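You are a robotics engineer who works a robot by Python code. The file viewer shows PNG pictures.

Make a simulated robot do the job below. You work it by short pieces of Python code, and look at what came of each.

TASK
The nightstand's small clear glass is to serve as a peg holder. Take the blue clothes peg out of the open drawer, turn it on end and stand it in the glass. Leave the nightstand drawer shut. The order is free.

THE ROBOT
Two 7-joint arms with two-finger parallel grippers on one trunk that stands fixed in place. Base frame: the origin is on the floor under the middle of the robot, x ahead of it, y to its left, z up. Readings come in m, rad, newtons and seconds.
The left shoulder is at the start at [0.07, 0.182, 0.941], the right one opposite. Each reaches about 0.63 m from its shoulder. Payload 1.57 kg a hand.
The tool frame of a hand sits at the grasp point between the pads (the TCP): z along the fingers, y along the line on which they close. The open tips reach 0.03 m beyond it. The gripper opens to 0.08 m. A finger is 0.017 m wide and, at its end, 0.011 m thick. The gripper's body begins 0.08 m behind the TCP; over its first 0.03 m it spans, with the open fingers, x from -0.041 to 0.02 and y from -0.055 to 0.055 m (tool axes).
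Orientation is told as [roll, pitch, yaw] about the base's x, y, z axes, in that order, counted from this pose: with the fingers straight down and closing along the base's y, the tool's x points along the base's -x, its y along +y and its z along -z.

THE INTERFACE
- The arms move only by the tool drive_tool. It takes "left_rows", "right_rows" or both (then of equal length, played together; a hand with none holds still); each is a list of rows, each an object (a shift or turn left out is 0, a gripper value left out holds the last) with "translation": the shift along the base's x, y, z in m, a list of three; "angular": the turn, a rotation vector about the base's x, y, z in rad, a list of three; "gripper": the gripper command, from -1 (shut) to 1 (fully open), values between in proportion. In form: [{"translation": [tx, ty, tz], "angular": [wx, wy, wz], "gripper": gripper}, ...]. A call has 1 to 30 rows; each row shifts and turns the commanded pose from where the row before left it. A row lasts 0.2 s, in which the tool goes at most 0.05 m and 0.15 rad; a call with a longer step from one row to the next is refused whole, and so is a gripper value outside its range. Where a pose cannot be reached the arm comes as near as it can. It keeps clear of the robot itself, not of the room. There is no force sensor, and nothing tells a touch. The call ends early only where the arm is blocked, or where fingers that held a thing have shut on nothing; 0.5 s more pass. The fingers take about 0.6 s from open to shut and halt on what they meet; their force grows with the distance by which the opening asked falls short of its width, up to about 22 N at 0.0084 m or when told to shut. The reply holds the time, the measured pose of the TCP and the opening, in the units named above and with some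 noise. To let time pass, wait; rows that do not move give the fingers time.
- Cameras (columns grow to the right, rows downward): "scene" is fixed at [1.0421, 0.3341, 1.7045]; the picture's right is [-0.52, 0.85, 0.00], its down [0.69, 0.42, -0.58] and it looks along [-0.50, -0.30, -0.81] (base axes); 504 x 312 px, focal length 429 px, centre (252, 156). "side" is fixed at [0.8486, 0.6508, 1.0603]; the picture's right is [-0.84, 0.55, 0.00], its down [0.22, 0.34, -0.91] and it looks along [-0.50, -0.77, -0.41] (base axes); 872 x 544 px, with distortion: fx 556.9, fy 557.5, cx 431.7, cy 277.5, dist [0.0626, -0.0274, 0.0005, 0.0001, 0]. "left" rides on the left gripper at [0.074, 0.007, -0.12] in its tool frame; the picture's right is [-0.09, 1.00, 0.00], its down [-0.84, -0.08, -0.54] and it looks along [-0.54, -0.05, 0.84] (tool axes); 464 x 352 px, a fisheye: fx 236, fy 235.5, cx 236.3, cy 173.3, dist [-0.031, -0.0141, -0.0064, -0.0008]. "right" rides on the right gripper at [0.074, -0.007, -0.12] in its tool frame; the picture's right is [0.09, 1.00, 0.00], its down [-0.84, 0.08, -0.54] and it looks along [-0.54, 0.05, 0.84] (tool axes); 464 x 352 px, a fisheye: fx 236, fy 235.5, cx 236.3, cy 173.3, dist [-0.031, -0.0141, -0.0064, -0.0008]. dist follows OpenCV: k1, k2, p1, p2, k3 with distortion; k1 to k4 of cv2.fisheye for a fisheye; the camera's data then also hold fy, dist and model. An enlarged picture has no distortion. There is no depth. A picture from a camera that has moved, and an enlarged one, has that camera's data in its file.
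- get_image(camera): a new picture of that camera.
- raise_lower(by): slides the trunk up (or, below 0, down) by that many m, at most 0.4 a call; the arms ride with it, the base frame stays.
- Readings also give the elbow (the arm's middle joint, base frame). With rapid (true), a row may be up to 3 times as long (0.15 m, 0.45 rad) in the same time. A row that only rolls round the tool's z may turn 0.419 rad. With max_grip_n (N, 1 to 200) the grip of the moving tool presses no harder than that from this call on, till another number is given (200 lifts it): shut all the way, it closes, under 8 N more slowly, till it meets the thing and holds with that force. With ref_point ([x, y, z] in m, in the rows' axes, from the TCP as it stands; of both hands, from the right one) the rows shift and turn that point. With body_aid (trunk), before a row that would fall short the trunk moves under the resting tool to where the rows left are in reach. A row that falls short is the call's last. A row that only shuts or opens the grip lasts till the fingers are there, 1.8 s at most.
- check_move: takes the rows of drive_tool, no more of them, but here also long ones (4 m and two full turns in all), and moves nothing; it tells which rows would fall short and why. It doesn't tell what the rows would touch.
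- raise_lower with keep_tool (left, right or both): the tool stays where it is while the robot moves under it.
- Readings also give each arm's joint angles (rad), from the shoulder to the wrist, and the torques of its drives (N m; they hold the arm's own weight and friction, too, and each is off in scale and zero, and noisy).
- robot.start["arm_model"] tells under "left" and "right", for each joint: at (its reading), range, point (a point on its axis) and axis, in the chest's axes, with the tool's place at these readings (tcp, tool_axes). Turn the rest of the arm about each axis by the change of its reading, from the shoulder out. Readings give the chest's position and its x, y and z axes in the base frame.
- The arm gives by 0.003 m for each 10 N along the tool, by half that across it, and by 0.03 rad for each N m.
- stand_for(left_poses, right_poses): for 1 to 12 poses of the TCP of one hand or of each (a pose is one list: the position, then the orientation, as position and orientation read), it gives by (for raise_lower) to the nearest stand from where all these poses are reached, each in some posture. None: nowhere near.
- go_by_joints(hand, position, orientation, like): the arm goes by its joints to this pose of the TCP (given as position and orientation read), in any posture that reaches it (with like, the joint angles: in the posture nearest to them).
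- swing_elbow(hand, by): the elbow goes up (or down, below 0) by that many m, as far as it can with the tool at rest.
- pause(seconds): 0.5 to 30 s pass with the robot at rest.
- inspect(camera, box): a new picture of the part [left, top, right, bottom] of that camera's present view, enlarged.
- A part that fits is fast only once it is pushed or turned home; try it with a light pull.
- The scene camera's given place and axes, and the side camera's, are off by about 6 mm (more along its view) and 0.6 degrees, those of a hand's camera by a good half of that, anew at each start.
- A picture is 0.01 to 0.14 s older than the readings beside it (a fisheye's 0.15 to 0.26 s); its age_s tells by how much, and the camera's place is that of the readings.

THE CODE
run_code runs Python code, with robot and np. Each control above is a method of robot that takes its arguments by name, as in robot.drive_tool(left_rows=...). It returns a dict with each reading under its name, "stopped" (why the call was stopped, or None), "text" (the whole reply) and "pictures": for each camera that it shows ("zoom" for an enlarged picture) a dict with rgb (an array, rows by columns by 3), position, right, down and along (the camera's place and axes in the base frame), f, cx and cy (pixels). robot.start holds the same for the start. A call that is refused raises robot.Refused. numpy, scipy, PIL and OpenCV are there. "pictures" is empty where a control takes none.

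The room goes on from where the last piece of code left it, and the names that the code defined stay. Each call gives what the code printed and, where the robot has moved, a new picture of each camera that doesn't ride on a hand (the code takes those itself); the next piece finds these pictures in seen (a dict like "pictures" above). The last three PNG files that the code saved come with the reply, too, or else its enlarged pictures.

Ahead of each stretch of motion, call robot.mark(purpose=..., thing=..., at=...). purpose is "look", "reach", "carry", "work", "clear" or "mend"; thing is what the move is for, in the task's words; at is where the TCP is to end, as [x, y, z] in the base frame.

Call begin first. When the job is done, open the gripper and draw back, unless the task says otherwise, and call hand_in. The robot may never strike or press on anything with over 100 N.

Request:
begin()

```text
The code runs in /workdir/runs/start0.
time: 0.0
left_position: [0.3922, 0.2139, 0.918]
left_orientation: [0.0, 0.001, 0.002]
left_grip_width: 0.0799
left_joint angles: [2.108, 0.663, -1.583, 1.206, -1.271, 2.012, -2.532]
left_joint torques: [5.77, -0.8, 2.64, -0.28, 0.01, 0.0, -0.03]
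left_elbow: [0.2283, 0.2992, 1.0371]
right_position: [0.4146, -0.0928, 0.9436]
right_orientation: [0.0, 0.002, 0.001]
right_grip_width: 0.0801
right_joint angles: [2.15, 0.106, -1.635, 0.675, -1.19, 2.011, -2.505]
right_joint torques: [5.59, 0.86, 0.75, -0.6, -0.06, 0.07, -0.04]
right_elbow: [0.2518, -0.1834, 1.061]
trunk travel left (down, up): [-0.579, 0.361]
chest position: [0.0039, 0.0009, 0.9396]
chest axes: [[1.0, 0.0004, -0.0031], [-0.0004, 1.0, -0.0007], [0.0031, 0.0007, 1.0]]
at 0 s; pictures: scene, side
```

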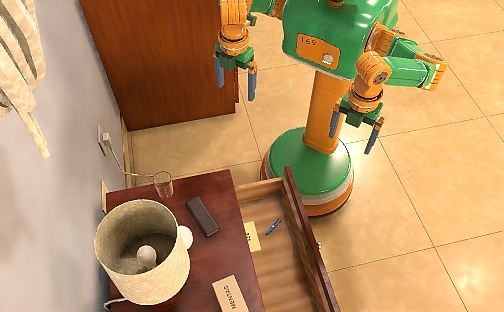

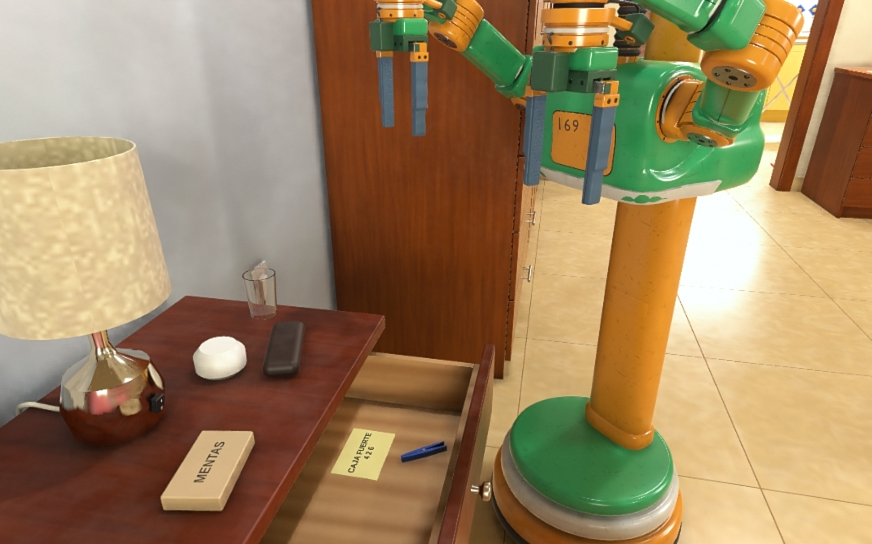

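```python
from PIL import Image
print(robot.start.keys())
print(robot.start['arm_model'])
P={}
def save(p,name):
    Image.fromarray(p['rgb']).save(name)
def zoom(cam,box,name):
    r=robot.inspect(camera=cam,box=box)
    p=r['pictures']['zoom']; P[name]=p; save(p,name+'.png')
    print(name,{k:v for k,v in p.items() if k!='rgb'},p['rgb'].shape)
    return p
for k,p in robot.start['pictures'].items():
    print(k,{kk:v for kk,v in p.items() if kk!='rgb'})
zoom('side',[380,415,470,485],'s_peg')
zoom('scene',[245,200,305,250],'c_peg')
zoom('side',[215,245,315,330],'s_glass')
```

```text
dict_keys(['stopped', 'text', 'time', 'left_position', 'left_orientation', 'left_grip_width', 'left_joint angles', 'left_joint torques', 'left_elbow', 'right_position', 'right_orientation', 'right_grip_width', 'right_joint angles', 'right_joint torques', 'right_elbow', 'trunk travel left (down, up)', 'chest position', 'chest axes', 'pictures', 'arm_model'])
{'left': {'at': [2.10766, 0.6634, -1.58284, 1.20567, -1.2713, 2.01167, -2.53282], 'range': [[-1.15192, 2.96706], [-0.40143, 2.56563], [-2.56563, 2.56563], [0.03491, 2.51327], [-2.86234, 2.86234], [-2.00713, 2.00713], [-3.00197, 3.00197]], 'point': [[0.067, 0.1291, 0.0001], [0.067, 0.1813, 0.0001], [0.1113, 0.2217, 0.0267], [0.2266, 0.2981, 0.0956], [0.2842, 0.284, 0.1294], [0.3857, 0.2132, 0.1884], [0.386, 0.2132, 0.1334]], 'axis': [[0.0, -1.0, -0.0007], [-0.5141, -0.0006, 0.8577], [-0.6758, -0.6154, -0.4056], [0.5077, 0.0101, -0.8614], [-0.7404, 0.5164, -0.4303], [0.5707, 0.8211, 0.0036], [-0.0054, -0.0006, 1.0]], 'slides': [False, False, False, False, False, False, False], 'tcp': [0.3869, 0.2133, -0.0216], 'tool_axes': [[-1.0, -0.0013, -0.0054], [-0.0013, 1.0, 0.0006], [0.0054, 0.0006, -1.0]]}, 'right': {'at': [2.15094, 0.10647, -1.63555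, 0.67544, -1.18944, 2.01044, -2.50542], 'range': [[-1.15192, 2.96706], [-0.40143, 2.56563], [-2.56563, 2.56563], [0.03491, 2.51327], [-2.86234, 2.86234], [-2.00713, 2.00713], [-3.00197, 3.00197]], 'point': [[0.067, -0.1305, -0.0001], [0.067, -0.1827, -0.0001], [0.1214, -0.1897, 0.0358], [0.2511, -0.1838, 0.1196], [0.3073, -0.168, 0.1549], [0.4067, -0.0943, 0.214], [0.4071, -0.0943, 0.159]], 'axis': [[0.0, -1.0, -0.0007], [0.5508, 0.0006, -0.8347], [0.8299, -0.1066, 0.5476], [-0.5439, 0.0637, 0.8367], [0.7253, 0.5372, 0.4306], [-0.5942, 0.8043, -0.0026], [0.006, 0.0012, -1.0]], 'slides': [False, False, False, False, False, False, False], 'tcp': [0.408, -0.0941, 0.004], 'tool_axes': [[-1.0, -0.0001, -0.006], [-0.0001, 1.0, 0.0012], [0.006, 0.0012, -1.0]]}}
scene {'position': array([1.0421, 0.3341, 1.7045]), 'right': array([-0.5215,  0.8533,  0.    ]), 'down': array([ 0.6945,  0.4245, -0.5809]), 'along': array([-0.4957, -0.3029, -0.814 ]), 'f': 428.6, 'cx': 252.0, 'cy': 156.0, 'age_s': 0.129}
right {'position': array([ 0.3402, -0.0995,  1.0631]), 'right': array([-9.330e-02,  9.956e-01, -8.000e-04]), 'down': array([0.8363, 0.0788, 0.5426]), 'along': array([ 0.5403,  0.05  , -0.84  ]), 'f': 236.0, 'cx': 236.3, 'cy': 173.3, 'fy': 235.5, 'dist': array([-0.031 , -0.0141, -0.0064, -0.0008]), 'model': 'fisheye', 'age_s': 0.232}
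left {'position': array([0.3186, 0.2211, 1.0373]), 'right': array([ 0.0901,  0.9959, -0.0017]), 'down': array([ 0.8384, -0.0749,  0.5398]), 'along': array([ 0.5375, -0.0501, -0.8417]), 'f': 236.0, 'cx': 236.3, 'cy': 173.3, 'fy': 235.5, 'dist': array([-0.031 , -0.0141, -0.0064, -0.0008]), 'model': 'fisheye', 'age_s': 0.194}
side {'position': array([0.8486, 0.6508, 1.0603]), 'right': array([-0.8372,  0.5469,  0.    ]), 'down': array([ 0.2222,  0.3401, -0.9138]), 'along': array([-0.4997, -0.765 , -0.4062]), 'f': 556.9, 'cx': 431.7, 'cy': 277.5, 'fy': 557.5, 'dist': array([ 0.0626, -0.0274,  0.0005,  0.0001,  0.    ]), 'model': 'radial', 'age_s': 0.07}
s_peg {'position': array([0.8486, 0.6508, 1.0603]), 'right': array([-0.8372,  0.5469,  0.    ]), 'down': array([ 0.2222,  0.3401, -0.9138]), 'along': array([-0.4997, -0.765 , -0.4062]), 'f': 4409.5, 'cx': 488.9, 'cy': -1082.4, 'age_s': 0.07} (545, 872, 3)
c_peg {'position': array([1.0421, 0.3341, 1.7045]), 'right': array([-0.5215,  0.8533,  0.    ]), 'down': array([ 0.6945,  0.4245, -0.5809]), 'along': array([-0.4957, -0.3029, -0.814 ]), 'f': 2674.5, 'cx': 108.5, 'cy': -274.6, 'age_s': 0.129} (312, 504, 3)
s_glass {'position': array([0.8486, 0.6508, 1.0603]), 'right': array([-0.8372,  0.5469,  0.    ]), 'down': array([ 0.2222,  0.3401, -0.9138]), 'along': array([-0.4997, -0.765 , -0.4062]), 'f': 3585.9, 'cx': 1502.2, 'cy': 208.2, 'age_s': 0.07} (545, 872, 3)
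at 0 s; pictures: s_peg.png, c_peg.png, s_glass.png
```

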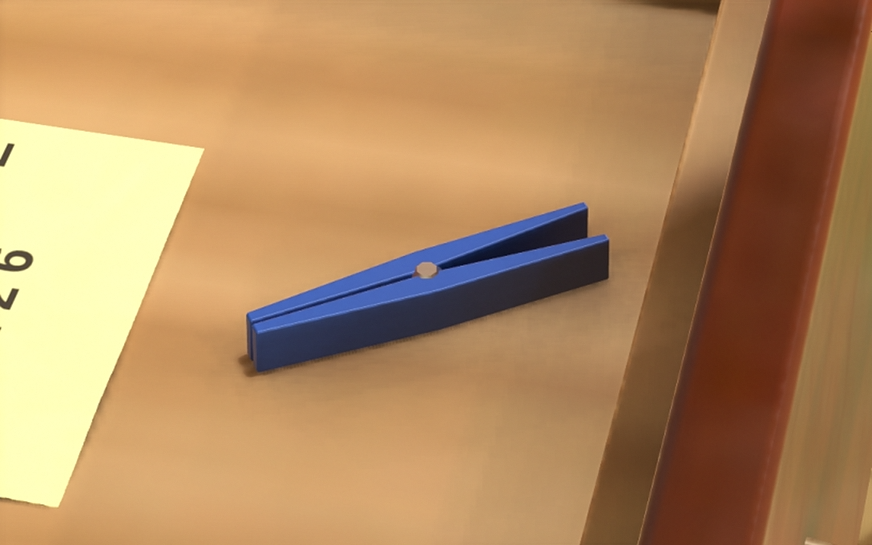

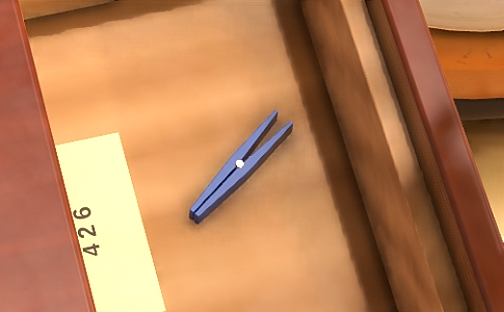

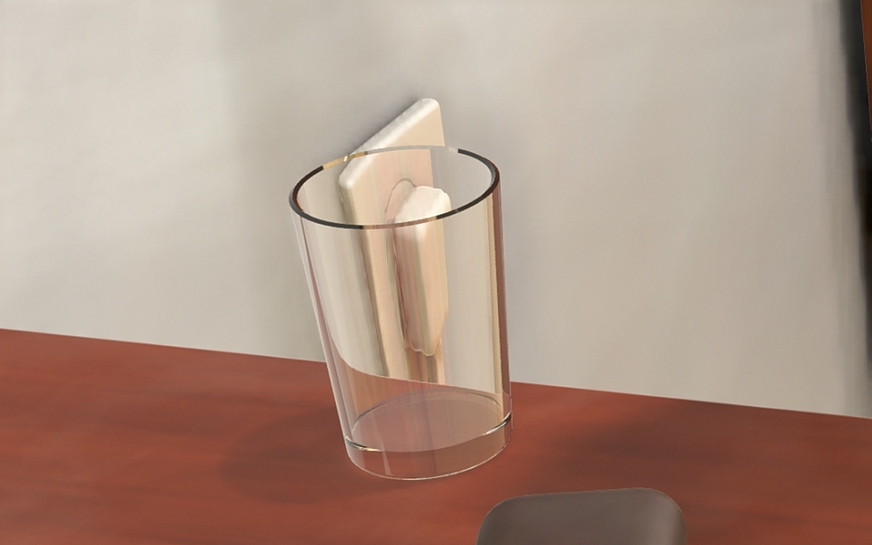

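```python
zoom('scene',[135,160,195,210],'c_glass')
for c in ['left','right']:
    p=robot.get_image(camera=c)['pictures'][c]; P[c+'0']=p
    Image.fromarray(p['rgb']).resize((928,704),Image.LANCZOS).save(c+'0.png')
```

```text
c_glass {'position': array([1.0421, 0.3341, 1.7045]), 'right': array([-0.5215,  0.8533,  0.    ]), 'down': array([ 0.6945,  0.4245, -0.5809]), 'along': array([-0.4957, -0.3029, -0.814 ]), 'f': 2674.5, 'cx': 794.9, 'cy': -25.0, 'age_s': 0.129} (312, 504, 3)
at 0 s; pictures: c_glass.png, left0.png, right0.png
```

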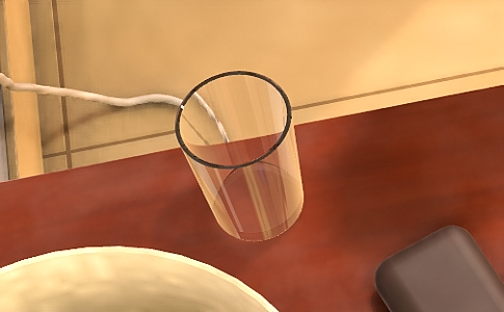

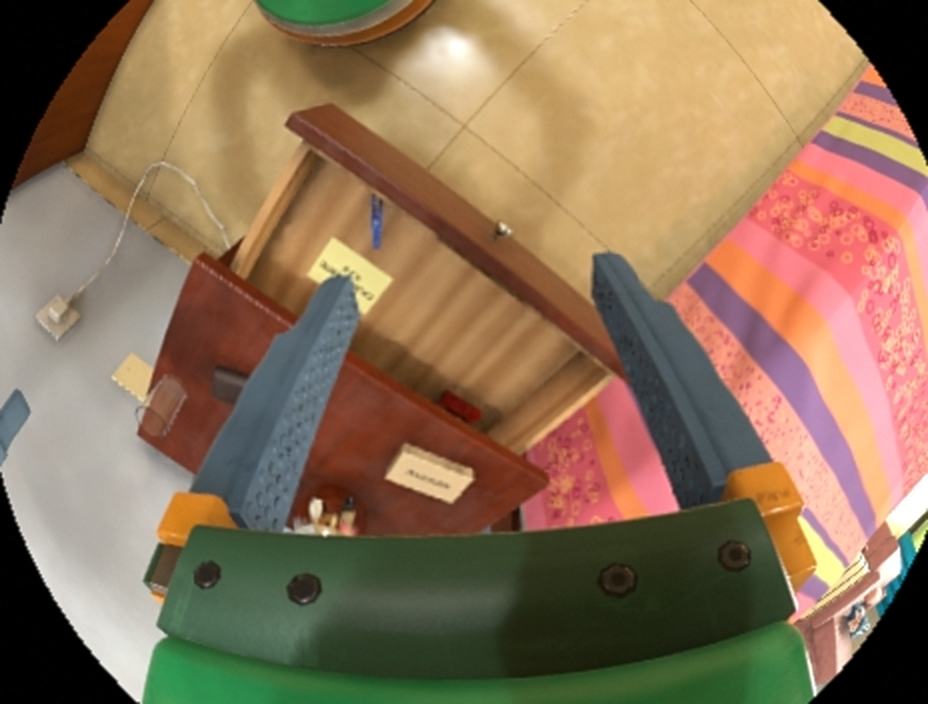

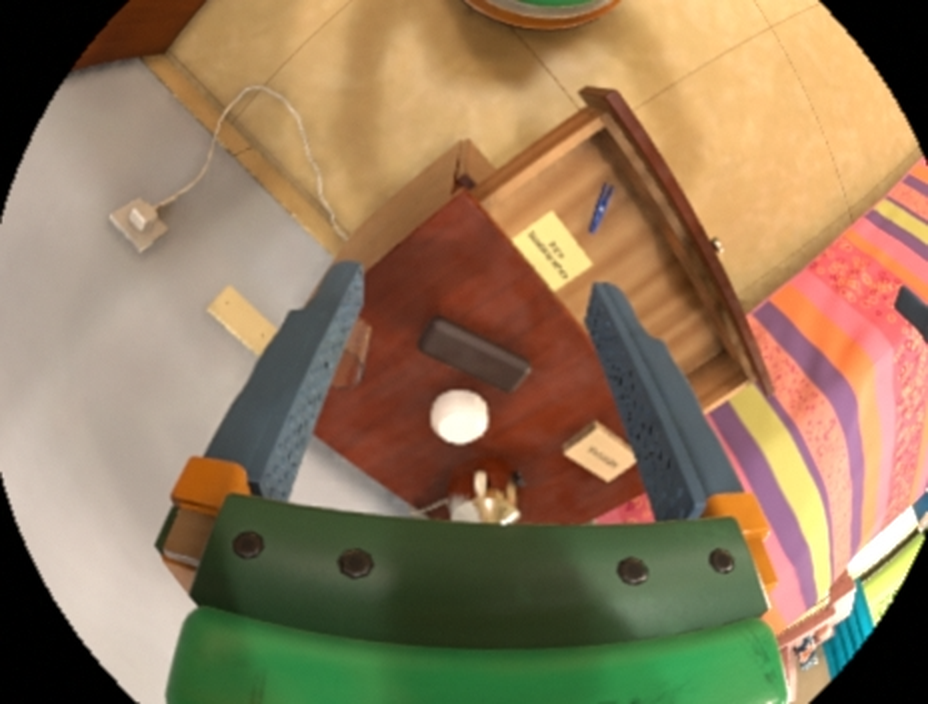

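```python
import cv2
from scipy.spatial.transform import Rotation as Rot
def ray(p,u,v):
    f=p['f']; fy=p.get('fy',f)
    K=np.array([[f,0,p['cx']],[0,fy,p['cy']],[0,0,1.]])
    pt=np.array([[[u,v]]],float)
    m=p.get('model')
    if m=='fisheye': x,y=cv2.fisheye.undistortPoints(pt,K,np.array(p['dist']))[0,0]
    elif m=='radial': x,y=cv2.undistortPoints(pt,K,np.array(p['dist']))[0,0]
    else: x,y=(u-p['cx'])/f,(v-p['cy'])/fy
    d=np.array(p['right'])*x+np.array(p['down'])*y+np.array(p['along'])
    return np.array(p['position']),d/np.linalg.norm(d)
def proj(p,X):
    X=np.atleast_2d(np.array(X,float))-p['position']
    c=np.stack([X@p['right'],X@p['down'],X@p['along']],1)
    f=p['f']; fy=p.get('fy',f)
    K=np.array([[f,0,p['cx']],[0,fy,p['cy']],[0,0,1.]])
    m=p.get('model')
    if m=='fisheye': return cv2.fisheye.projectPoints(c[None],np.zeros(3),np.zeros(3),K,np.array(p['dist']))[0].reshape(-1,2)
    d=np.array(p['dist']) if m=='radial' else np.zeros(5)
    return cv2.projectPoints(c,np.zeros(3),np.zeros(3),K,d)[0].reshape(-1,2)
def tri(*obs):
    A=np.zeros((3,3));b=np.zeros(3);R=[]
    for n,u,v in obs:
        o,d=ray(P[n] if isinstance(n,str) else n,u,v);M=np.eye(3)-np.outer(d,d);A+=M;b+=M@o;R.append((o,M))
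    X=np.linalg.solve(A,b)
    return X.round(4),[round(float(np.linalg.norm(M@(X-o))),4) for o,M in R]
def onz(n,u,v,z):
    o,d=ray(P[n] if isinstance(n,str) else n,u,v); return (o+d*(z-o[2])/d[2]).round(4)
P['side0']=robot.start['pictures']['side'];P['scene0']=robot.start['pictures']['scene']
print('pivot',tri(('s_peg',426,269),('c_peg',239.5,163.5)))
print('tail1',tri(('s_peg',585,205),('c_peg',276,111)))
print('tail2',tri(('s_peg',606,236),('c_peg',291.5,122)))
print('nose',tri(('s_peg',252,319),('c_peg',193,214)))
print('rim',tri(('s_glass',394.5,187),('c_glass',233.5,119)))
zoom('left',[160,85,220,135],'l_peg')
zoom('right',[270,80,330,130],'r_peg')
zoom('left',[50,170,120,230],'l_glass')
```

```text
pivot (array([0.487 , 0.0736, 0.4677]), [0.0007, 0.0007])
tail1 (array([0.4507, 0.0748, 0.4672]), [0.0012, 0.0012])
tail2 (array([0.4522, 0.0847, 0.4674]), [0.001, 0.001])
nose (array([0.5233, 0.0676, 0.4681]), [0.001, 0.001])
rim (array([ 0.6232, -0.2178,  0.6885]), [0.0004, 0.0004])
l_peg {'position': array([0.3186, 0.2211, 1.0373]), 'right': array([ 0.0901,  0.9959, -0.0017]), 'down': array([ 0.8384, -0.0749,  0.5398]), 'along': array([ 0.5375, -0.0501, -0.8417]), 'f': 1620.5, 'cx': 577.5, 'cy': 699.6, 'age_s': 0.194} (464, 464, 3)
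r_peg {'position': array([ 0.3402, -0.0995,  1.0631]), 'right': array([-9.330e-02,  9.956e-01, -8.000e-04]), 'down': array([0.8363, 0.0788, 0.5426]), 'along': array([ 0.5403,  0.05  , -0.84  ]), 'f': 1517.5, 'cx': -221.0, 'cy': 715.5, 'age_s': 0.232} (464, 464, 3)
l_glass {'position': array([0.3186, 0.2211, 1.0373]), 'right': array([ 0.0901,  0.9959, -0.0017]), 'down': array([ 0.8384, -0.0749,  0.5398]), 'along': array([ 0.5375, -0.0501, -0.8417]), 'f': 838.8, 'cx': 918.9, 'cy': 99.6, 'age_s': 0.194} (464, 464, 3)
at 0 s; pictures: l_peg.png, r_peg.png, l_glass.png
```

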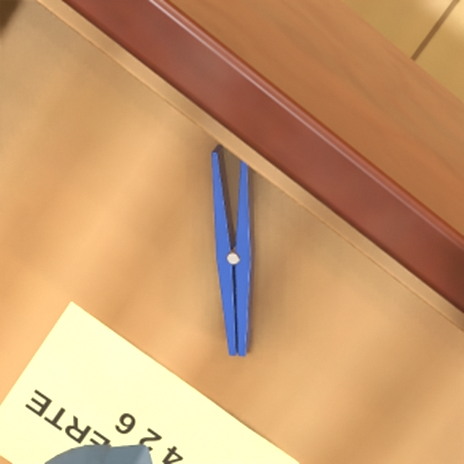

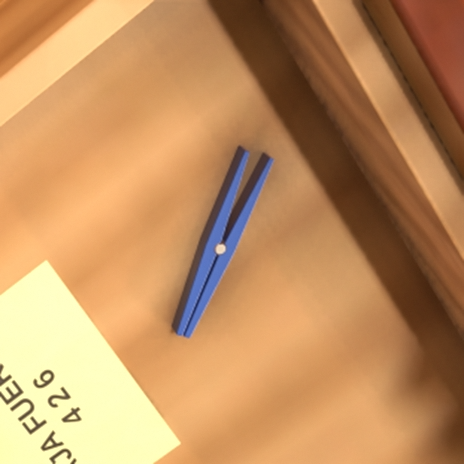

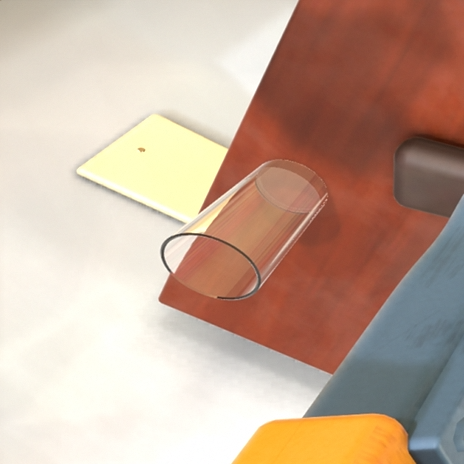

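```python
print('pivot',tri(('s_peg',426,269),('c_peg',239.5,163.5),('l_peg',233,258.5),('r_peg',220.5,248.5)))
print('pivot hands',tri(('l_peg',233,258.5),('r_peg',220.5,248.5)))
print('nose hands',tri(('l_peg',237,355),('r_peg',183,336)))
print('note corner',tri(('l_peg',71,302),('r_peg',47,261)),tri(('s_peg',204,149),('c_peg',118.5,132.5)))
print('rim',tri(('s_glass',394.5,187),('c_glass',233.5,119),('l_glass',210.5,266)))
zoom('side',[330,290,530,440],'s_dr')
zoom('scene',[200,150,350,280],'c_dr')
zoom('right',[200,20,400,220],'r_dr')
```

```text
pivot (array([0.4887, 0.0805, 0.4739]), [0.0016, 0.006, 0.0052, 0.0044])
pivot hands (array([0.4864, 0.084 , 0.4759]), [0.0029, 0.0029])
nose hands (array([0.5217, 0.078 , 0.4752]), [0.0029, 0.0029])
note corner (array([0.4995, 0.0203, 0.4675]), [0.003, 0.003]) (array([0.5006, 0.0097, 0.459 ]), [0.0006, 0.0006])
rim (array([ 0.6223, -0.2184,  0.6856]), [0.0024, 0.001, 0.0031])
s_dr {'position': array([0.8486, 0.6508, 1.0603]), 'right': array([-0.8372,  0.5469,  0.    ]), 'down': array([ 0.2222,  0.3401, -0.9138]), 'along': array([-0.4997, -0.765 , -0.4062]), 'f': 2037.9, 'cx': 442.2, 'cy': -45.8, 'age_s': 0.07} (545, 872, 3)
c_dr {'position': array([1.0421, 0.3341, 1.7045]), 'right': array([-0.5215,  0.8533,  0.    ]), 'down': array([ 0.6945,  0.4245, -0.5809]), 'along': array([-0.4957, -0.3029, -0.814 ]), 'f': 1028.7, 'cx': 196.8, 'cy': 14.4, 'age_s': 0.129} (312, 504, 3)
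r_dr {'position': array([ 0.3402, -0.0995,  1.0631]), 'right': array([-9.330e-02,  9.956e-01, -8.000e-04]), 'down': array([0.8363, 0.0788, 0.5426]), 'along': array([ 0.5403,  0.05  , -0.84  ]), 'f': 348.0, 'cx': 64.6, 'cy': 375.7, 'age_s': 0.232} (464, 464, 3)
at 0 s; pictures: s_dr.png, c_dr.png, r_dr.png
```

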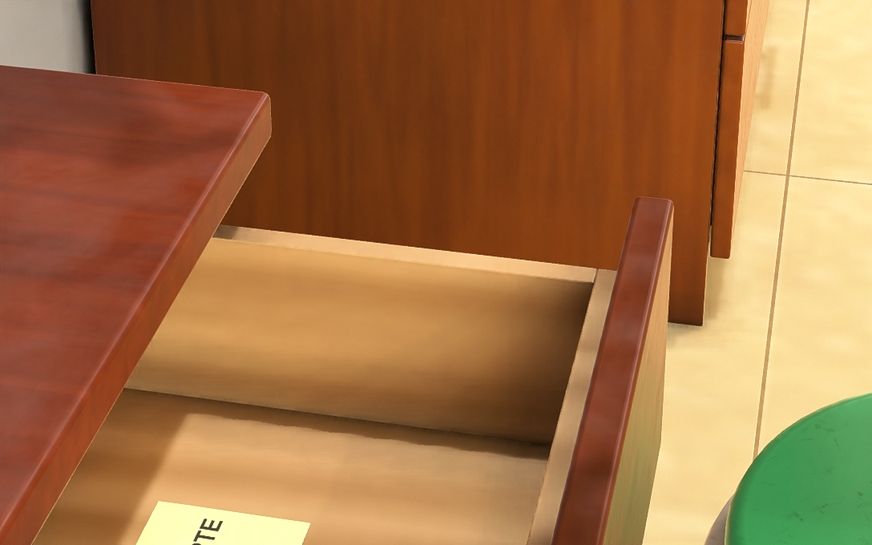

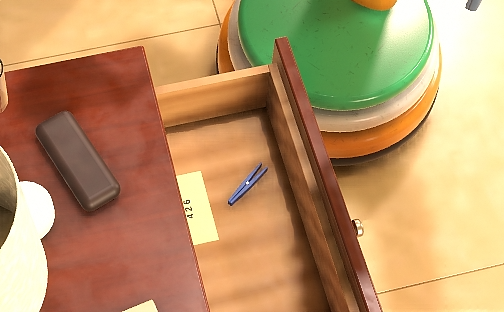

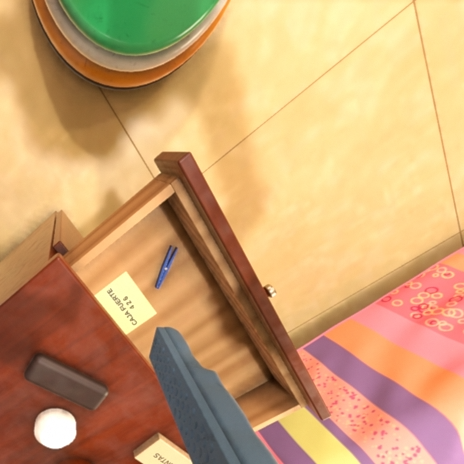

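```python
print('top corner',tri(('s_dr',268,93),('c_dr',143,46),('r_dr',59,254)))
print('front top outer corner',tri(('s_dr',672,200),('c_dr',287,38),('r_dr',190,153)))
print('front top inner corner',tri(('s_dr',637,197),('c_dr',275,39),('r_dr',179,162)))
print('box inner top corner',tri(('s_dr',594,282),('c_dr',270,73),('r_dr',170,183)))
print('knob',tri(('side0',488,491),('c_dr',360,228),('r_dr',272,291)))
zoom('left',[130,40,330,280],'l_dr')
zoom('side',[455,465,515,515],'s_knob')
zoom('left',[235,100,265,130],'l_knob')
```

```text
top corner (array([ 0.453 , -0.1013,  0.6124]), [0.0016, 0.0043, 0.0058])
front top outer corner (array([0.3296, 0.0421, 0.5867]), [0.0018, 0.0039, 0.0022])
front top inner corner (array([0.3399, 0.0307, 0.5869]), [0.0016, 0.0047, 0.0034])
box inner top corner (array([0.3655, 0.0371, 0.5506]), [0.0021, 0.0041, 0.0037])
knob (array([0.4954, 0.2388, 0.5299]), [0.0021, 0.0045, 0.0037])
l_dr {'position': array([0.3186, 0.2211, 1.0373]), 'right': array([ 0.0901,  0.9959, -0.0017]), 'down': array([ 0.8384, -0.0749,  0.5398]), 'along': array([ 0.5375, -0.0501, -0.8417]), 'f': 370.4, 'cx': 246.5, 'cy': 264.3, 'age_s': 0.194} (464, 464, 3)
s_knob {'position': array([0.8486, 0.6508, 1.0603]), 'right': array([-0.8372,  0.5469,  0.    ]), 'down': array([ 0.2222,  0.3401, -0.9138]), 'along': array([-0.4997, -0.765 , -0.4062]), 'f': 6208.4, 'cx': -152.9, 'cy': -2070.7, 'age_s': 0.07} (545, 872, 3)
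l_knob {'position': array([0.3186, 0.2211, 1.0373]), 'right': array([ 0.0901,  0.9959, -0.0017]), 'down': array([ 0.8384, -0.0749,  0.5398]), 'along': array([ 0.5375, -0.0501, -0.8417]), 'f': 1730.9, 'cx': 127.3, 'cy': 673.9, 'age_s': 0.194} (464, 464, 3)
at 0 s; pictures: l_dr.png, s_knob.png, l_knob.png
```

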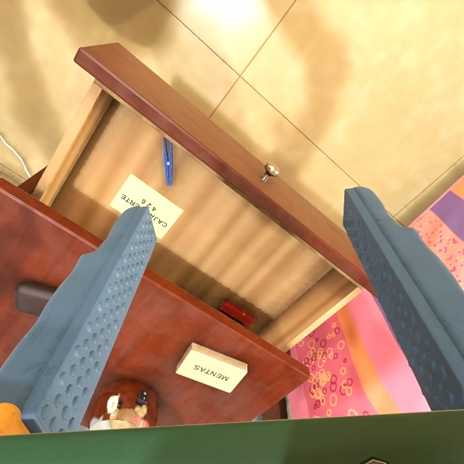

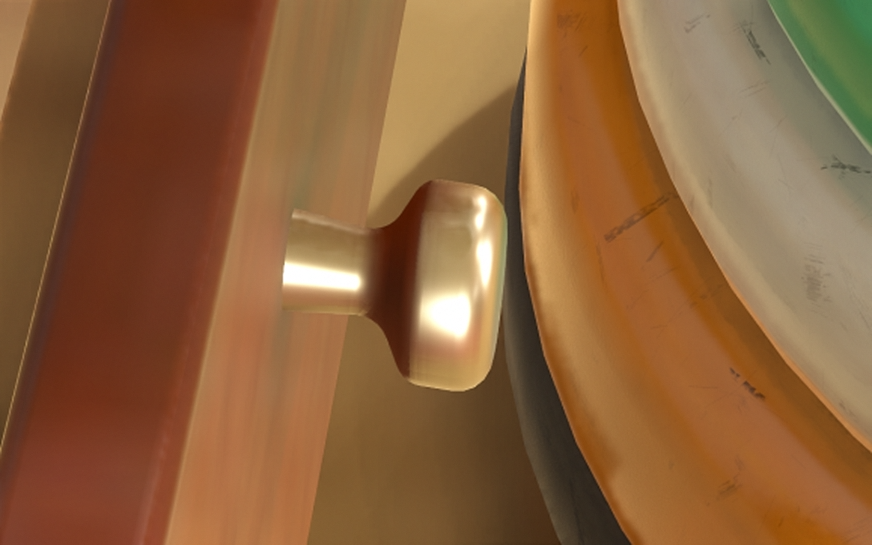

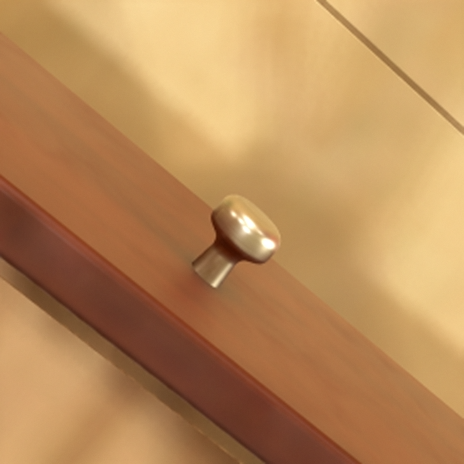

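```python
zoom('side',[500,70,640,215],'s_lf')
zoom('side',[335,0,455,145],'s_rf')
zoom('right',[343,108,373,138],'r_knob')
```

```text
s_lf {'position': array([0.8486, 0.6508, 1.0603]), 'right': array([-0.8372,  0.5469,  0.    ]), 'down': array([ 0.2222,  0.3401, -0.9138]), 'along': array([-0.4997, -0.765 , -0.4062]), 'f': 2112.7, 'cx': -84.2, 'cy': 779.9, 'age_s': 0.07} (545, 872, 3)
s_rf {'position': array([0.8486, 0.6508, 1.0603]), 'right': array([-0.8372,  0.5469,  0.    ]), 'down': array([ 0.2222,  0.3401, -0.9138]), 'along': array([-0.4997, -0.765 , -0.4062]), 'f': 2138.0, 'cx': 576.2, 'cy': 1050.7, 'age_s': 0.07} (545, 872, 3)
r_knob {'position': array([ 0.3402, -0.0995,  1.0631]), 'right': array([-9.330e-02,  9.956e-01, -8.000e-04]), 'down': array([0.8363, 0.0788, 0.5426]), 'along': array([ 0.5403,  0.05  , -0.84  ]), 'f': 1730.9, 'cx': -792.6, 'cy': 659.1, 'age_s': 0.232} (464, 464, 3)
at 0 s; pictures: s_lf.png, s_rf.png, r_knob.png
```

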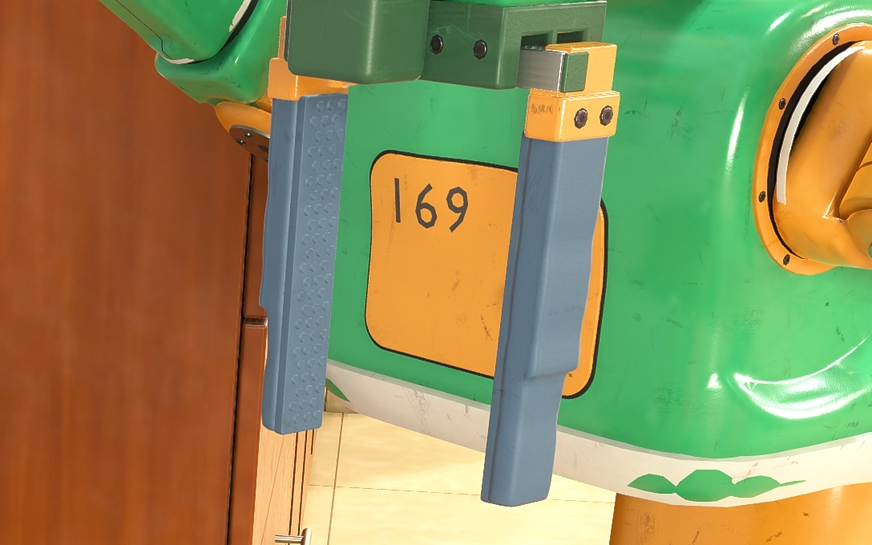

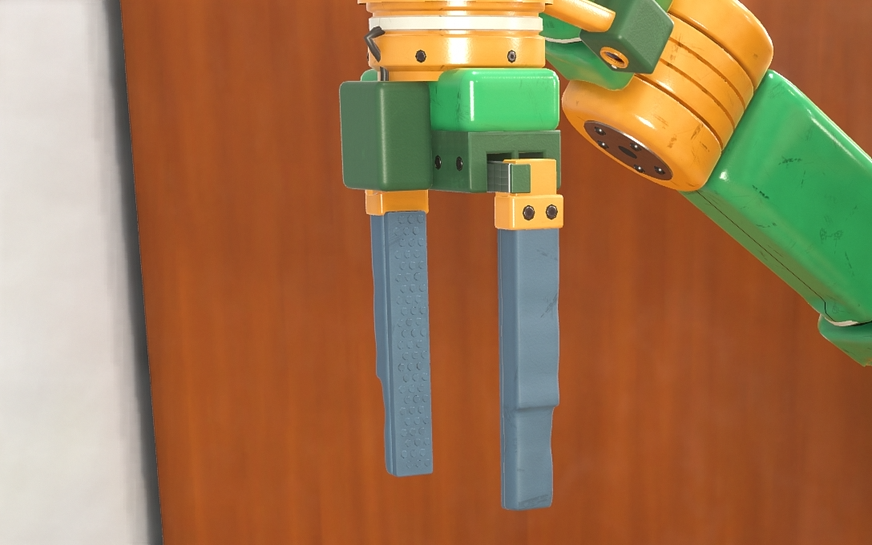

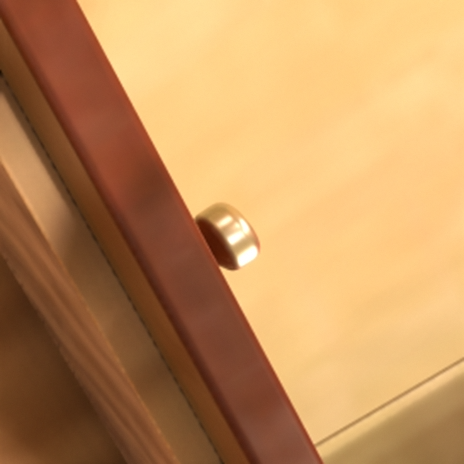

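```python
L0=np.array(robot.start['left_position']);R0=np.array(robot.start['right_position'])
print(proj(P['s_lf'],[L0+[0,-.04,-.03],L0+[0,.051,-.03]]))
print(proj(P['s_rf'],[R0+[0,-.04,-.03],R0+[0,.051,-.03]]))
zoom('scene',[320,110,390,160],'c_lf')
zoom('scene',[200,58,270,108],'c_rf')
print(proj(P['c_lf'],[L0+[0,-.04,-.03],L0+[0,.051,-.03]]))
print(proj(P['c_rf'],[R0+[0,-.04,-.03],R0+[0,.051,-.03]]))
zoom('scene',[70,160,300,312],'c_top')
```

```text
[[302.3426978  441.55803145]
 [524.93099788 512.07036356]]
[[417.03983295 492.02462625]
 [535.26385803 525.85452308]]
c_lf {'position': array([1.0421, 0.3341, 1.7045]), 'right': array([-0.5215,  0.8533,  0.    ]), 'down': array([ 0.6945,  0.4245, -0.5809]), 'along': array([-0.4957, -0.3029, -0.814 ]), 'f': 2674.5, 'cx': -390.7, 'cy': 287.0, 'age_s': 0.129} (312, 504, 3)
c_rf {'position': array([1.0421, 0.3341, 1.7045]), 'right': array([-0.5215,  0.8533,  0.    ]), 'down': array([ 0.6945,  0.4245, -0.5809]), 'along': array([-0.4957, -0.3029, -0.814 ]), 'f': 2674.5, 'cx': 358.1, 'cy': 611.5, 'age_s': 0.129} (312, 504, 3)
[[131.70205207 170.60869243]
 [352.07000259 269.94551849]]
[[184.48419963 185.62673001]
 [374.3310716  271.31540537]]
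c_top {'position': array([1.0421, 0.3341, 1.7045]), 'right': array([-0.5215,  0.8533,  0.    ]), 'down': array([ 0.6945,  0.4245, -0.5809]), 'along': array([-0.4957, -0.3029, -0.814 ]), 'f': 879.8, 'cx': 389.5, 'cy': -8.2, 'age_s': 0.129} (312, 504, 3)
at 0 s; pictures: c_lf.png, c_rf.png, c_top.png
```

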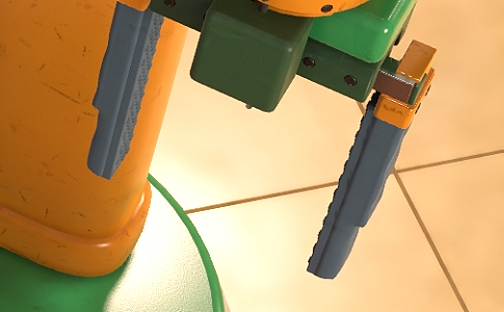

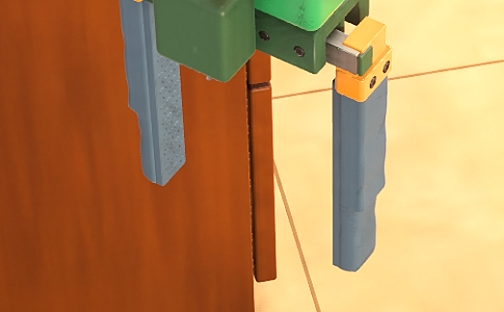

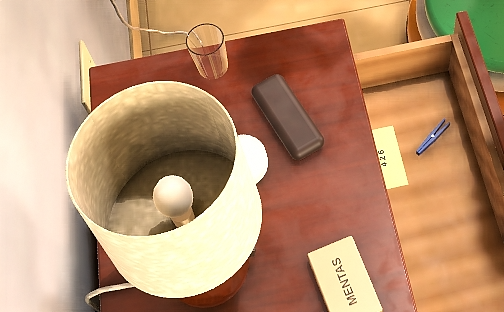

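```python
zoom('left',[150,60,320,200],'l_f')
zoom('right',[150,60,320,200],'r_f')
print(proj(P['l_f'],[L0+[0,-.04,-.03],L0+[0,.04,-.03]]))
print(proj(P['r_f'],[R0+[0,-.04,-.03],R0+[0,.04,-.03]]))
zoom('side',[0,280,420,544],'s_top')
```

```text
l_f {'position': array([0.3186, 0.2211, 1.0373]), 'right': array([ 0.0901,  0.9959, -0.0017]), 'down': array([ 0.8384, -0.0749,  0.5398]), 'along': array([ 0.5375, -0.0501, -0.8417]), 'f': 554.6, 'cx': 235.8, 'cy': 353.9, 'age_s': 0.194} (464, 464, 3)
r_f {'position': array([ 0.3402, -0.0995,  1.0631]), 'right': array([-9.330e-02,  9.956e-01, -8.000e-04]), 'down': array([0.8363, 0.0788, 0.5426]), 'along': array([ 0.5403,  0.05  , -0.84  ]), 'f': 554.6, 'cx': 235.8, 'cy': 353.9, 'age_s': 0.232} (464, 464, 3)
[[103.02830624 303.10086563]
 [369.89019089 281.54131321]]
[[100.70824243 281.16908278]
 [366.6785286  303.69628091]]
s_top {'position': array([0.8486, 0.6508, 1.0603]), 'right': array([-0.8372,  0.5469,  0.    ]), 'down': array([ 0.2222,  0.3401, -0.9138]), 'along': array([-0.4997, -0.765 , -0.4062]), 'f': 1165.5, 'cx': 888.1, 'cy': -4.8, 'age_s': 0.07} (545, 872, 3)
at 0 s; pictures: l_f.png, r_f.png, s_top.png
```

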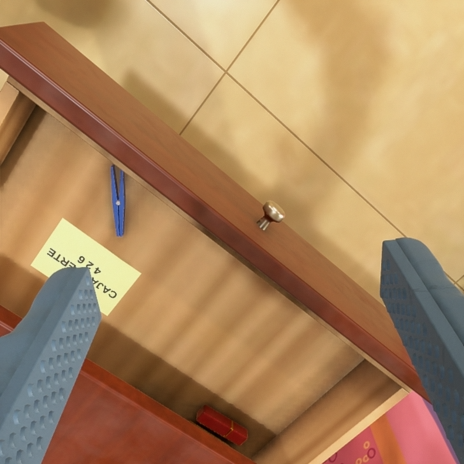

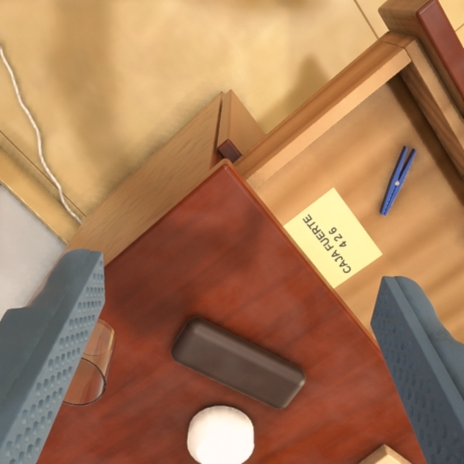

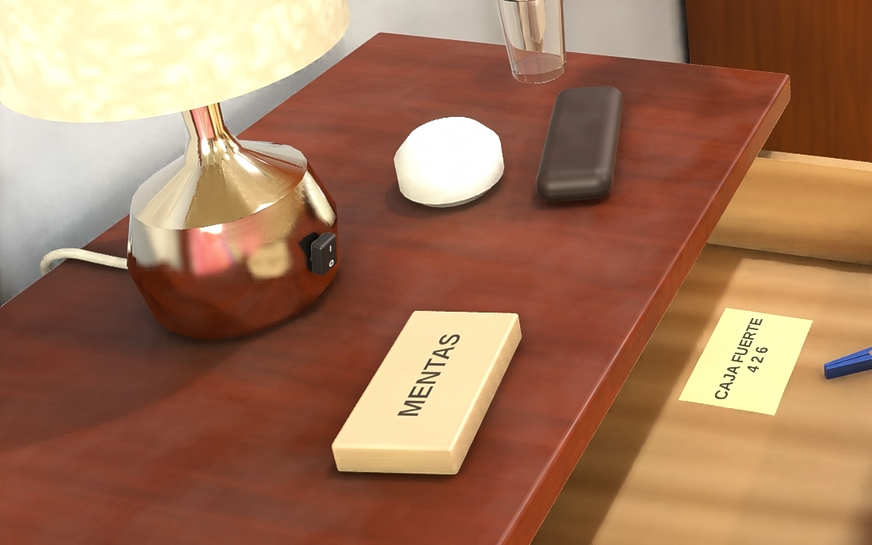

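```python
from scipy.optimize import least_squares
def camof(n): return {'s':'side','c':'scene','l':'left','r':'right'}[n[0]] if n[1]=='_' else n.rstrip('0123456789')
pts={'pivot':[('s_peg',426,269),('c_peg',239.5,163.5),('l_peg',233,258.5),('r_peg',220.5,248.5)],
'nose':[('s_peg',252,319),('c_peg',193,214),('l_peg',237,355),('r_peg',183,336)],
'tail1':[('s_peg',585,205),('c_peg',276,111),('l_peg',213.5,152),('r_peg',247,151)],
'tail2':[('s_peg',606,236),('c_peg',291.5,122),('r_peg',272,158)],
'note1':[('l_peg',71,302),('r_peg',47,261),('s_peg',204,149),('c_peg',118.5,132.5)],
'note2':[('s_top',775,416),('l_f',141,272),('r_f',382,254),('c_dr',218,239)],
'topc':[('s_dr',268,93),('c_dr',143,46),('r_f',226,161)],
'frontc':[('s_dr',672,200),('c_dr',287,38),('r_dr',190,153),('l_dr',80,48)],
'knob':[('s_knob',455,286),('l_knob',246,229),('r_knob',229,236)],
'rim':[('s_glass',394.5,187),('c_glass',233.5,119),('l_glass',210.5,266)],
'backc':[('s_top',380,33),('l_glass',159,300),('c_top',90,68)]}
known=[('s_lf',301.5,431,L0,[0,-.04]),('s_lf',526,504,L0,[0,.051]),('s_rf',414.5,475,R0,[0,-.04]),('s_rf',532,509,R0,[0,.051]),
('c_lf',110,180,L0,[.0085,-.04]),('c_lf',307,270,L0,[.0085,.04]),('c_rf',162,186,R0,[.0085,-.04]),('c_rf',333,264,R0,[.0085,.04]),
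('l_f',88,265,L0,[-.0085,-.04]),('l_f',383,241,L0,[-.0085,.04]),('r_f',102,252,R0,[-.0085,-.04]),('r_f',383,277,R0,[-.0085,.04])]
cams=['side','scene','left','right']
def corr(p,c):
    q=dict(p);Rm=Rot.from_rotvec(c[3:]).as_matrix()
    q['position']=p['position']+c[:3]
    for k in['right','down','along']: q[k]=Rm@p[k]
    return q
names=list(pts)
def res(x,usehand=True,show=False):
    C={c:x[6*i:6*i+6] for i,c in enumerate(cams)};tl=x[24];r=[]
    for c in cams:
        s=1 if c in('side','scene') else .55
        r+=list(C[c][:3]/(.004*s))+list(C[c][3:]/(.007*s))
    r.append((tl-.03)/.002)
    for j,n in enumerate(names):
        X=x[25+3*j:28+3*j]
        for im,u,v in pts[n]:
            e=proj(corr(P[im],C[camof(im)]),X)[0]-[u,v]
            sg=np.hypot(1,P[im]['f']*.0007/np.linalg.norm(X-P[im]['position']))
            r+=list(e/sg)
            if show: print(n,im,e.round(1))
    for im,u,v,T,o in known:
        X=T+[o[0],o[1],-tl]
        e=proj(corr(P[im],C[camof(im)]),X)[0]-[u,v]
        if show: print('known',im,e.round(1))
        if im[0] in 'lr' and not usehand: continue
        sg=np.hypot(1.5,P[im]['f']*.001/np.linalg.norm(X-P[im]['position']))
        r+=list(e/sg)
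    return np.array(r)
x0=np.r_[np.zeros(24),.03,np.concatenate([tri(*pts[n])[0] for n in names])]
for uh in(True,False):
    s=least_squares(res,x0,kwargs={'usehand':uh},x_scale=.01)
    print(uh,s.cost,s.x[24]);print(s.x[:24].reshape(4,6).round(4))
    for j,n in enumerate(names):print(n,s.x[25+3*j:28+3*j].round(4))
_=res(s.x,False,True)
```

```text
True 16.383836920920793 0.028255290931505986
[[-0.0038 -0.0035  0.0009  0.0068 -0.0018  0.0009]
 [ 0.0001 -0.0006  0.0002  0.0085  0.002   0.0031]
 [ 0.0051 -0.0009 -0.0028  0.0001 -0.0029  0.0001]
 [ 0.0015 -0.0015  0.0005 -0.0007  0.0021  0.001 ]]
pivot [0.4899 0.0832 0.474 ]
nose [0.5252 0.0772 0.4739]
tail1 [0.4537 0.0841 0.4733]
tail2 [0.4552 0.094  0.4735]
note1 [0.5032 0.0196 0.4645]
note2 [0.5732 0.0896 0.4627]
topc [ 0.4528 -0.0996  0.6093]
frontc [0.3281 0.0441 0.5836]
knob [0.4952 0.2398 0.5264]
rim [ 0.6233 -0.2105  0.6866]
backc [ 0.7169 -0.3593  0.6106]
False 13.453114632493325 0.02857160805624641
[[-0.003  -0.003   0.0005  0.0074 -0.0005  0.0005]
 [ 0.001  -0.001  -0.0001  0.009   0.0028  0.003 ]
 [ 0.0037 -0.0008 -0.0027  0.0008 -0.0032  0.0008]
 [ 0.0002 -0.0011  0.0008 -0.0017  0.0017  0.0008]]
pivot [0.4892 0.0834 0.473 ]
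nose [0.5246 0.0773 0.4728]
tail1 [0.4529 0.0843 0.4722]
tail2 [0.4545 0.0942 0.4725]
note1 [0.5025 0.0196 0.4634]
note2 [0.5727 0.0898 0.4616]
topc [ 0.4521 -0.0997  0.6083]
frontc [0.3271 0.0441 0.5828]
knob [0.4945 0.2402 0.5255]
rim [ 0.623  -0.2108  0.6856]
backc [ 0.7167 -0.3596  0.6097]
pivot s_peg [ 0.5 -0.6]
pivot c_peg [0.1 0.8]
pivot l_peg [-0.5 -0.1]
pivot r_peg [0.1 0. ]
nose s_peg [-0.2  1.7]
nose c_peg [ 0.7 -0.7]
nose l_peg [-1.   0.7]
nose r_peg [0.2 0. ]
tail1 s_peg [-0.4 -0.2]
tail1 c_peg [0.4 0. ]
tail1 l_peg [0.1 0.1]
tail1 r_peg [-0.2 -0.2]
tail2 s_peg [ 0.4 -0.5]
tail2 c_peg [0.2 0.3]
tail2 r_peg [-0.3  0. ]
note1 l_peg [ 0.3 -0.1]
note1 r_peg [ 0.5 -0.8]
note1 s_peg [-1. -1.]
note1 c_peg [-0.4  0.5]
note2 s_top [-0.1 -0.3]
note2 l_f [-0.6  0.3]
note2 r_f [ 0.1 -0.6]
note2 c_dr [0.6 0.9]
topc s_dr [1.8 1.1]
topc c_dr [-0.1 -1.1]
topc r_f [-0.9  1.7]
frontc s_dr [-1.5  0.5]
frontc c_dr [-0.1 -1.3]
frontc r_dr [ 0.6 -0.8]
frontc l_dr [0.8 0.2]
knob s_knob [1.9 0.1]
knob l_knob [-0.3 -0.1]
knob r_knob [-0.3  0.5]
rim s_glass [ 0.5 -0.6]
rim c_glass [-0.7 -0.4]
rim l_glass [ 0.6 -0.1]
backc s_top [-0.3 -0.3]
backc l_glass [ 0.1 -0.2]
backc c_top [ 0.2 -0.1]
known s_lf [-0.  -1.4]
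known s_lf [-0.7 -2.4]
known s_rf [-0.8  1. ]
known s_rf [0.4 1.5]
known c_lf [1.4 0.3]
known c_lf [-2.8 -0.5]
known c_rf [2.  1.4]
known c_rf [-2.5  0.5]
known l_f [4.7 4.5]
known l_f [-6.1  4.8]
known r_f [1.8 3.8]
known r_f [-5.   3.1]
at 0 s; pictures: none, as the robot has not moved
```

```python
CC={c:s.x[6*i:6*i+6].copy() for i,c in enumerate(cams)}
PT={n:s.x[25+3*j:28+3*j].copy() for j,n in enumerate(names)}
Praw=dict(P)
for n in list(P): P[n]=corr(Praw[n],CC[camof(n)])
zt=.609
print('glass rim L/R',onz('s_glass',290,202,.6856),onz('s_glass',499,173,.6856),np.linalg.norm(onz('s_glass',290,202,.6856)-onz('s_glass',499,173,.6856)))
a,b=onz('s_glass',347,456,zt),onz('s_glass',512,436,zt);print('glass base',a,b,np.linalg.norm(a-b),(a+b)/2)
for z in (.609,.615,.62): print(z,proj(P['s_glass'],[PT['rim'][0]+.022*.25,PT['rim'][1]+.022*.97,z]))
print('top front edge',onz('s_top',505,544,zt),onz('l_dr',309,374,zt),onz('c_top',415,311,zt))
print('front far corner',onz('r_dr',330,417,.583),onz('s_knob',165,544,.583),onz('s_knob',277,0,.583))
print('front inner',onz('s_knob',112,0,.583),onz('s_dr',637,197,.583))
print('box inner top corner',tri(('s_dr',594,282),('c_dr',270,73),('r_f',411,62)))
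print('peg bottom', tri(('s_peg',258,372),('c_peg',198,223)))
for z in (.473,.464,.463,.462): print(z,proj(P['s_peg'],np.r_[onz('s_peg',608,238,.473)[:2],z]))
print('peg mid width',onz('l_peg',222,259,.473),onz('l_peg',253,259,.473), onz('r_peg',213,245,.473),onz('r_peg',235,255,.473))
zoom('side',[0,110,260,360],'s_lamp');P['s_lamp']=corr(P['s_lamp'],CC['side'])
zoom('right',[285,88,317,120],'r_peg2');P['r_peg2']=corr(P['r_peg2'],CC['right'])
zoom('side',[330,0,872,200],'s_rob')
```

```text
glass rim L/R [ 0.6484 -0.2157  0.6856] [ 0.5977 -0.2049  0.6856] 0.05183753466360063
glass base [ 0.6426 -0.2196  0.609 ] [ 0.6022 -0.207   0.609 ] 0.04231926275350268 [ 0.6224 -0.2133  0.609 ]
0.609 [[435.94287902 488.32679655]]
0.615 [[433.19313193 467.99780376]]
0.62 [[430.89048449 450.97423707]]
top front edge [0.7817 0.2302 0.609 ] [0.8254 0.281  0.609 ] [0.7638 0.2095 0.609 ]
front far corner [0.6902 0.4046 0.583 ] [0.5764 0.2946 0.583 ] [0.5232 0.2415 0.583 ]
front inner [0.5381 0.2318 0.583 ] [0.3381 0.0337 0.583 ]
box inner top corner (array([0.3709, 0.0452, 0.555 ]), [0.0012, 0.0009, 0.0008])
peg bottom (array([0.5242, 0.0797, 0.4623]), [0.0007, 0.0007])
0.473 [[607.71897879 238.17427552]]
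0.464 [[607.03950796 274.44260096]]
0.463 [[606.964372   278.45315653]]
0.462 [[606.88930782 282.45988066]]
peg mid width [0.4891 0.0797 0.473 ] [0.49   0.0905 0.473 ] [0.4881 0.0802 0.473 ] [0.4911 0.0896 0.473 ]
s_lamp {'position': array([0.8486, 0.6508, 1.0603]), 'right': array([-0.8372,  0.5469,  0.    ]), 'down': array([ 0.2222,  0.3401, -0.9138]), 'along': array([-0.4997, -0.765 , -0.4062]), 'f': 1226.2, 'cx': 971.0, 'cy': 364.8, 'age_s': 0.07} (545, 872, 3)
r_peg2 {'position': array([ 0.3402, -0.0995,  1.0631]), 'right': array([-9.330e-02,  9.956e-01, -8.000e-04]), 'down': array([0.8363, 0.0788, 0.5426]), 'along': array([ 0.5403,  0.05  , -0.84  ]), 'f': 1730.9, 'cx': -279.6, 'cy': 780.5, 'age_s': 0.232} (464, 464, 3)
s_rob {'position': array([0.8486, 0.6508, 1.0603]), 'right': array([-0.8372,  0.5469,  0.    ]), 'down': array([ 0.2222,  0.3401, -0.9138]), 'along': array([-0.4997, -0.765 , -0.4062]), 'f': 916.9, 'cx': 166.8, 'cy': 453.7, 'age_s': 0.07} (545, 872, 3)
at 0 s; pictures: s_lamp.png, r_peg2.png, s_rob.png
```

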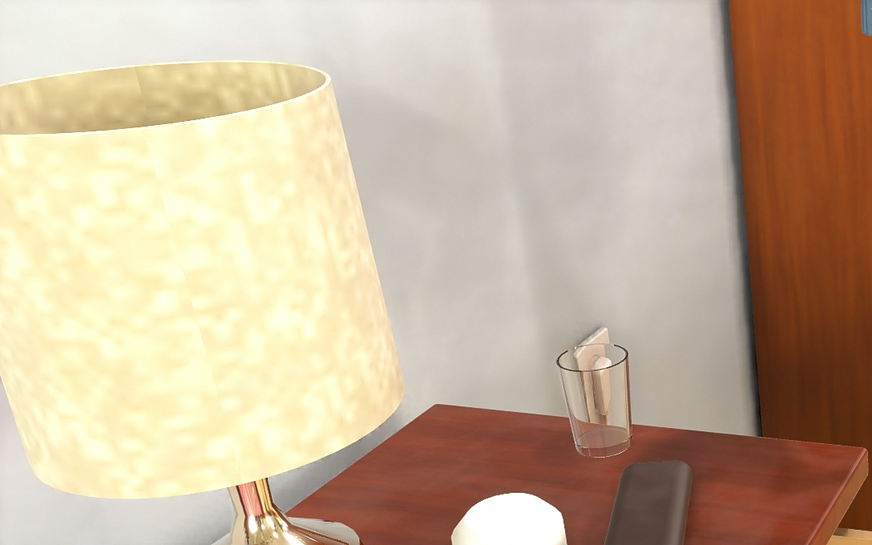

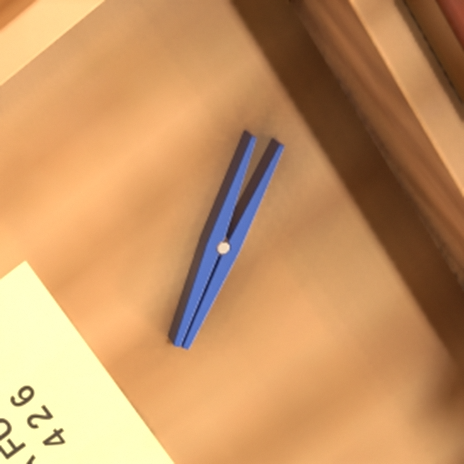

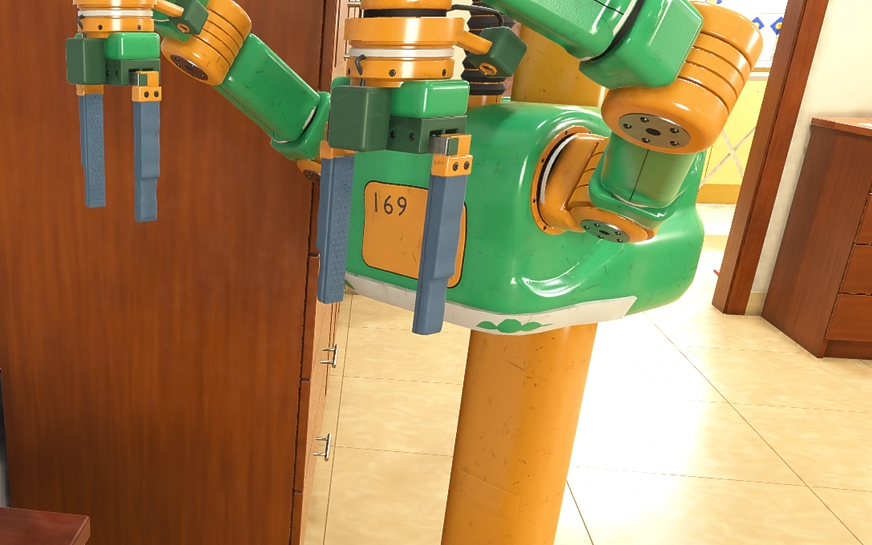

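```python
RD=np.diag([-1.,1,-1])
def Rof(o): return Rot.from_euler('xyz',o).as_matrix()@RD
def oof(R): return Rot.from_matrix(R@RD.T).as_euler('xyz')
def pose(p,R): return [float(v) for v in np.r_[p,oof(R)]]
D=np.radians
TIP=.0286
tail=(PT['tail1']+PT['tail2'])/2; d=PT['nose']-tail; print(np.linalg.norm(d)); yaw=np.arctan2(d[1],d[0]);print(np.degrees(yaw))
print('wardrobe',onz('scene0',236,112,0),onz('scene0',128,131,0),'wall',onz('scene0',135,185,0))
print('lamp top',tri(('c_top',152,160),('s_lamp',130,97)),'lamp rim',onz('c_top',237,140,.92),onz('c_top',67,175,.92))
for a in (0,5,10,15,25):
    R=Rof([0,-D(a),yaw]);p=np.r_[PT['pivot'][:2],.466]-R[:,2]*TIP
    print(a,R[:,2].round(2),'L',robot.stand_for(left_poses=[pose(p,R)])['text'],'| R',robot.stand_for(right_poses=[pose(p,R)])['text'])
for a in (30,35,40,45,55,90):
    R=Rof([0,-D(a),0]);p=np.r_[PT['rim'][:2],.685]-R[:,2]*.024
    print(a,'R',robot.stand_for(right_poses=[pose(p,R),pose(p+[0,0,.09],R)])['text'])
R=Rof([0,-D(88),-D(35)]);p=np.r_[PT['rim'][:2],.70]-R[:,2]*.024
print(robot.stand_for(left_poses=[pose(p,R)])['text'])
```

```text
0.0719144916175492
-9.53195384107979
wardrobe [-0.1933 -0.508  -0.    ] [ 0.2044 -0.9029  0.    ] wall [ 0.432 -0.662  0.   ]
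lamp top (array([ 0.8599, -0.0326,  0.94  ]), [0.0007, 0.0007]) lamp rim [0.7945 0.014  0.92  ] [ 0.9086 -0.1006  0.92  ]
0 [ 0.  0. -1.] L by: None | R by: None
5 [ 0.09 -0.01 -1.  ] L by: None | R by: None
10 [ 0.17 -0.03 -0.98] L by: -0.2 | R by: None
15 [ 0.26 -0.04 -0.97] L by: -0.2 | R by: None
25 [ 0.42 -0.07 -0.91] L by: -0.2 | R by: None
30 R by: None
35 R by: None
40 R by: None
45 R by: 0.0
55 R by: -0.1
code11:16: UserWarning: Gimbal lock detected. Setting third angle to zero since it is not possible to uniquely determine all angles.
  print(a,'R',robot.stand_for(right_poses=[pose(p,R),pose(p+[0,0,.09],R)])['text'])
90 R by: -0.2
by: None
at 0 s; pictures: scene, side
```

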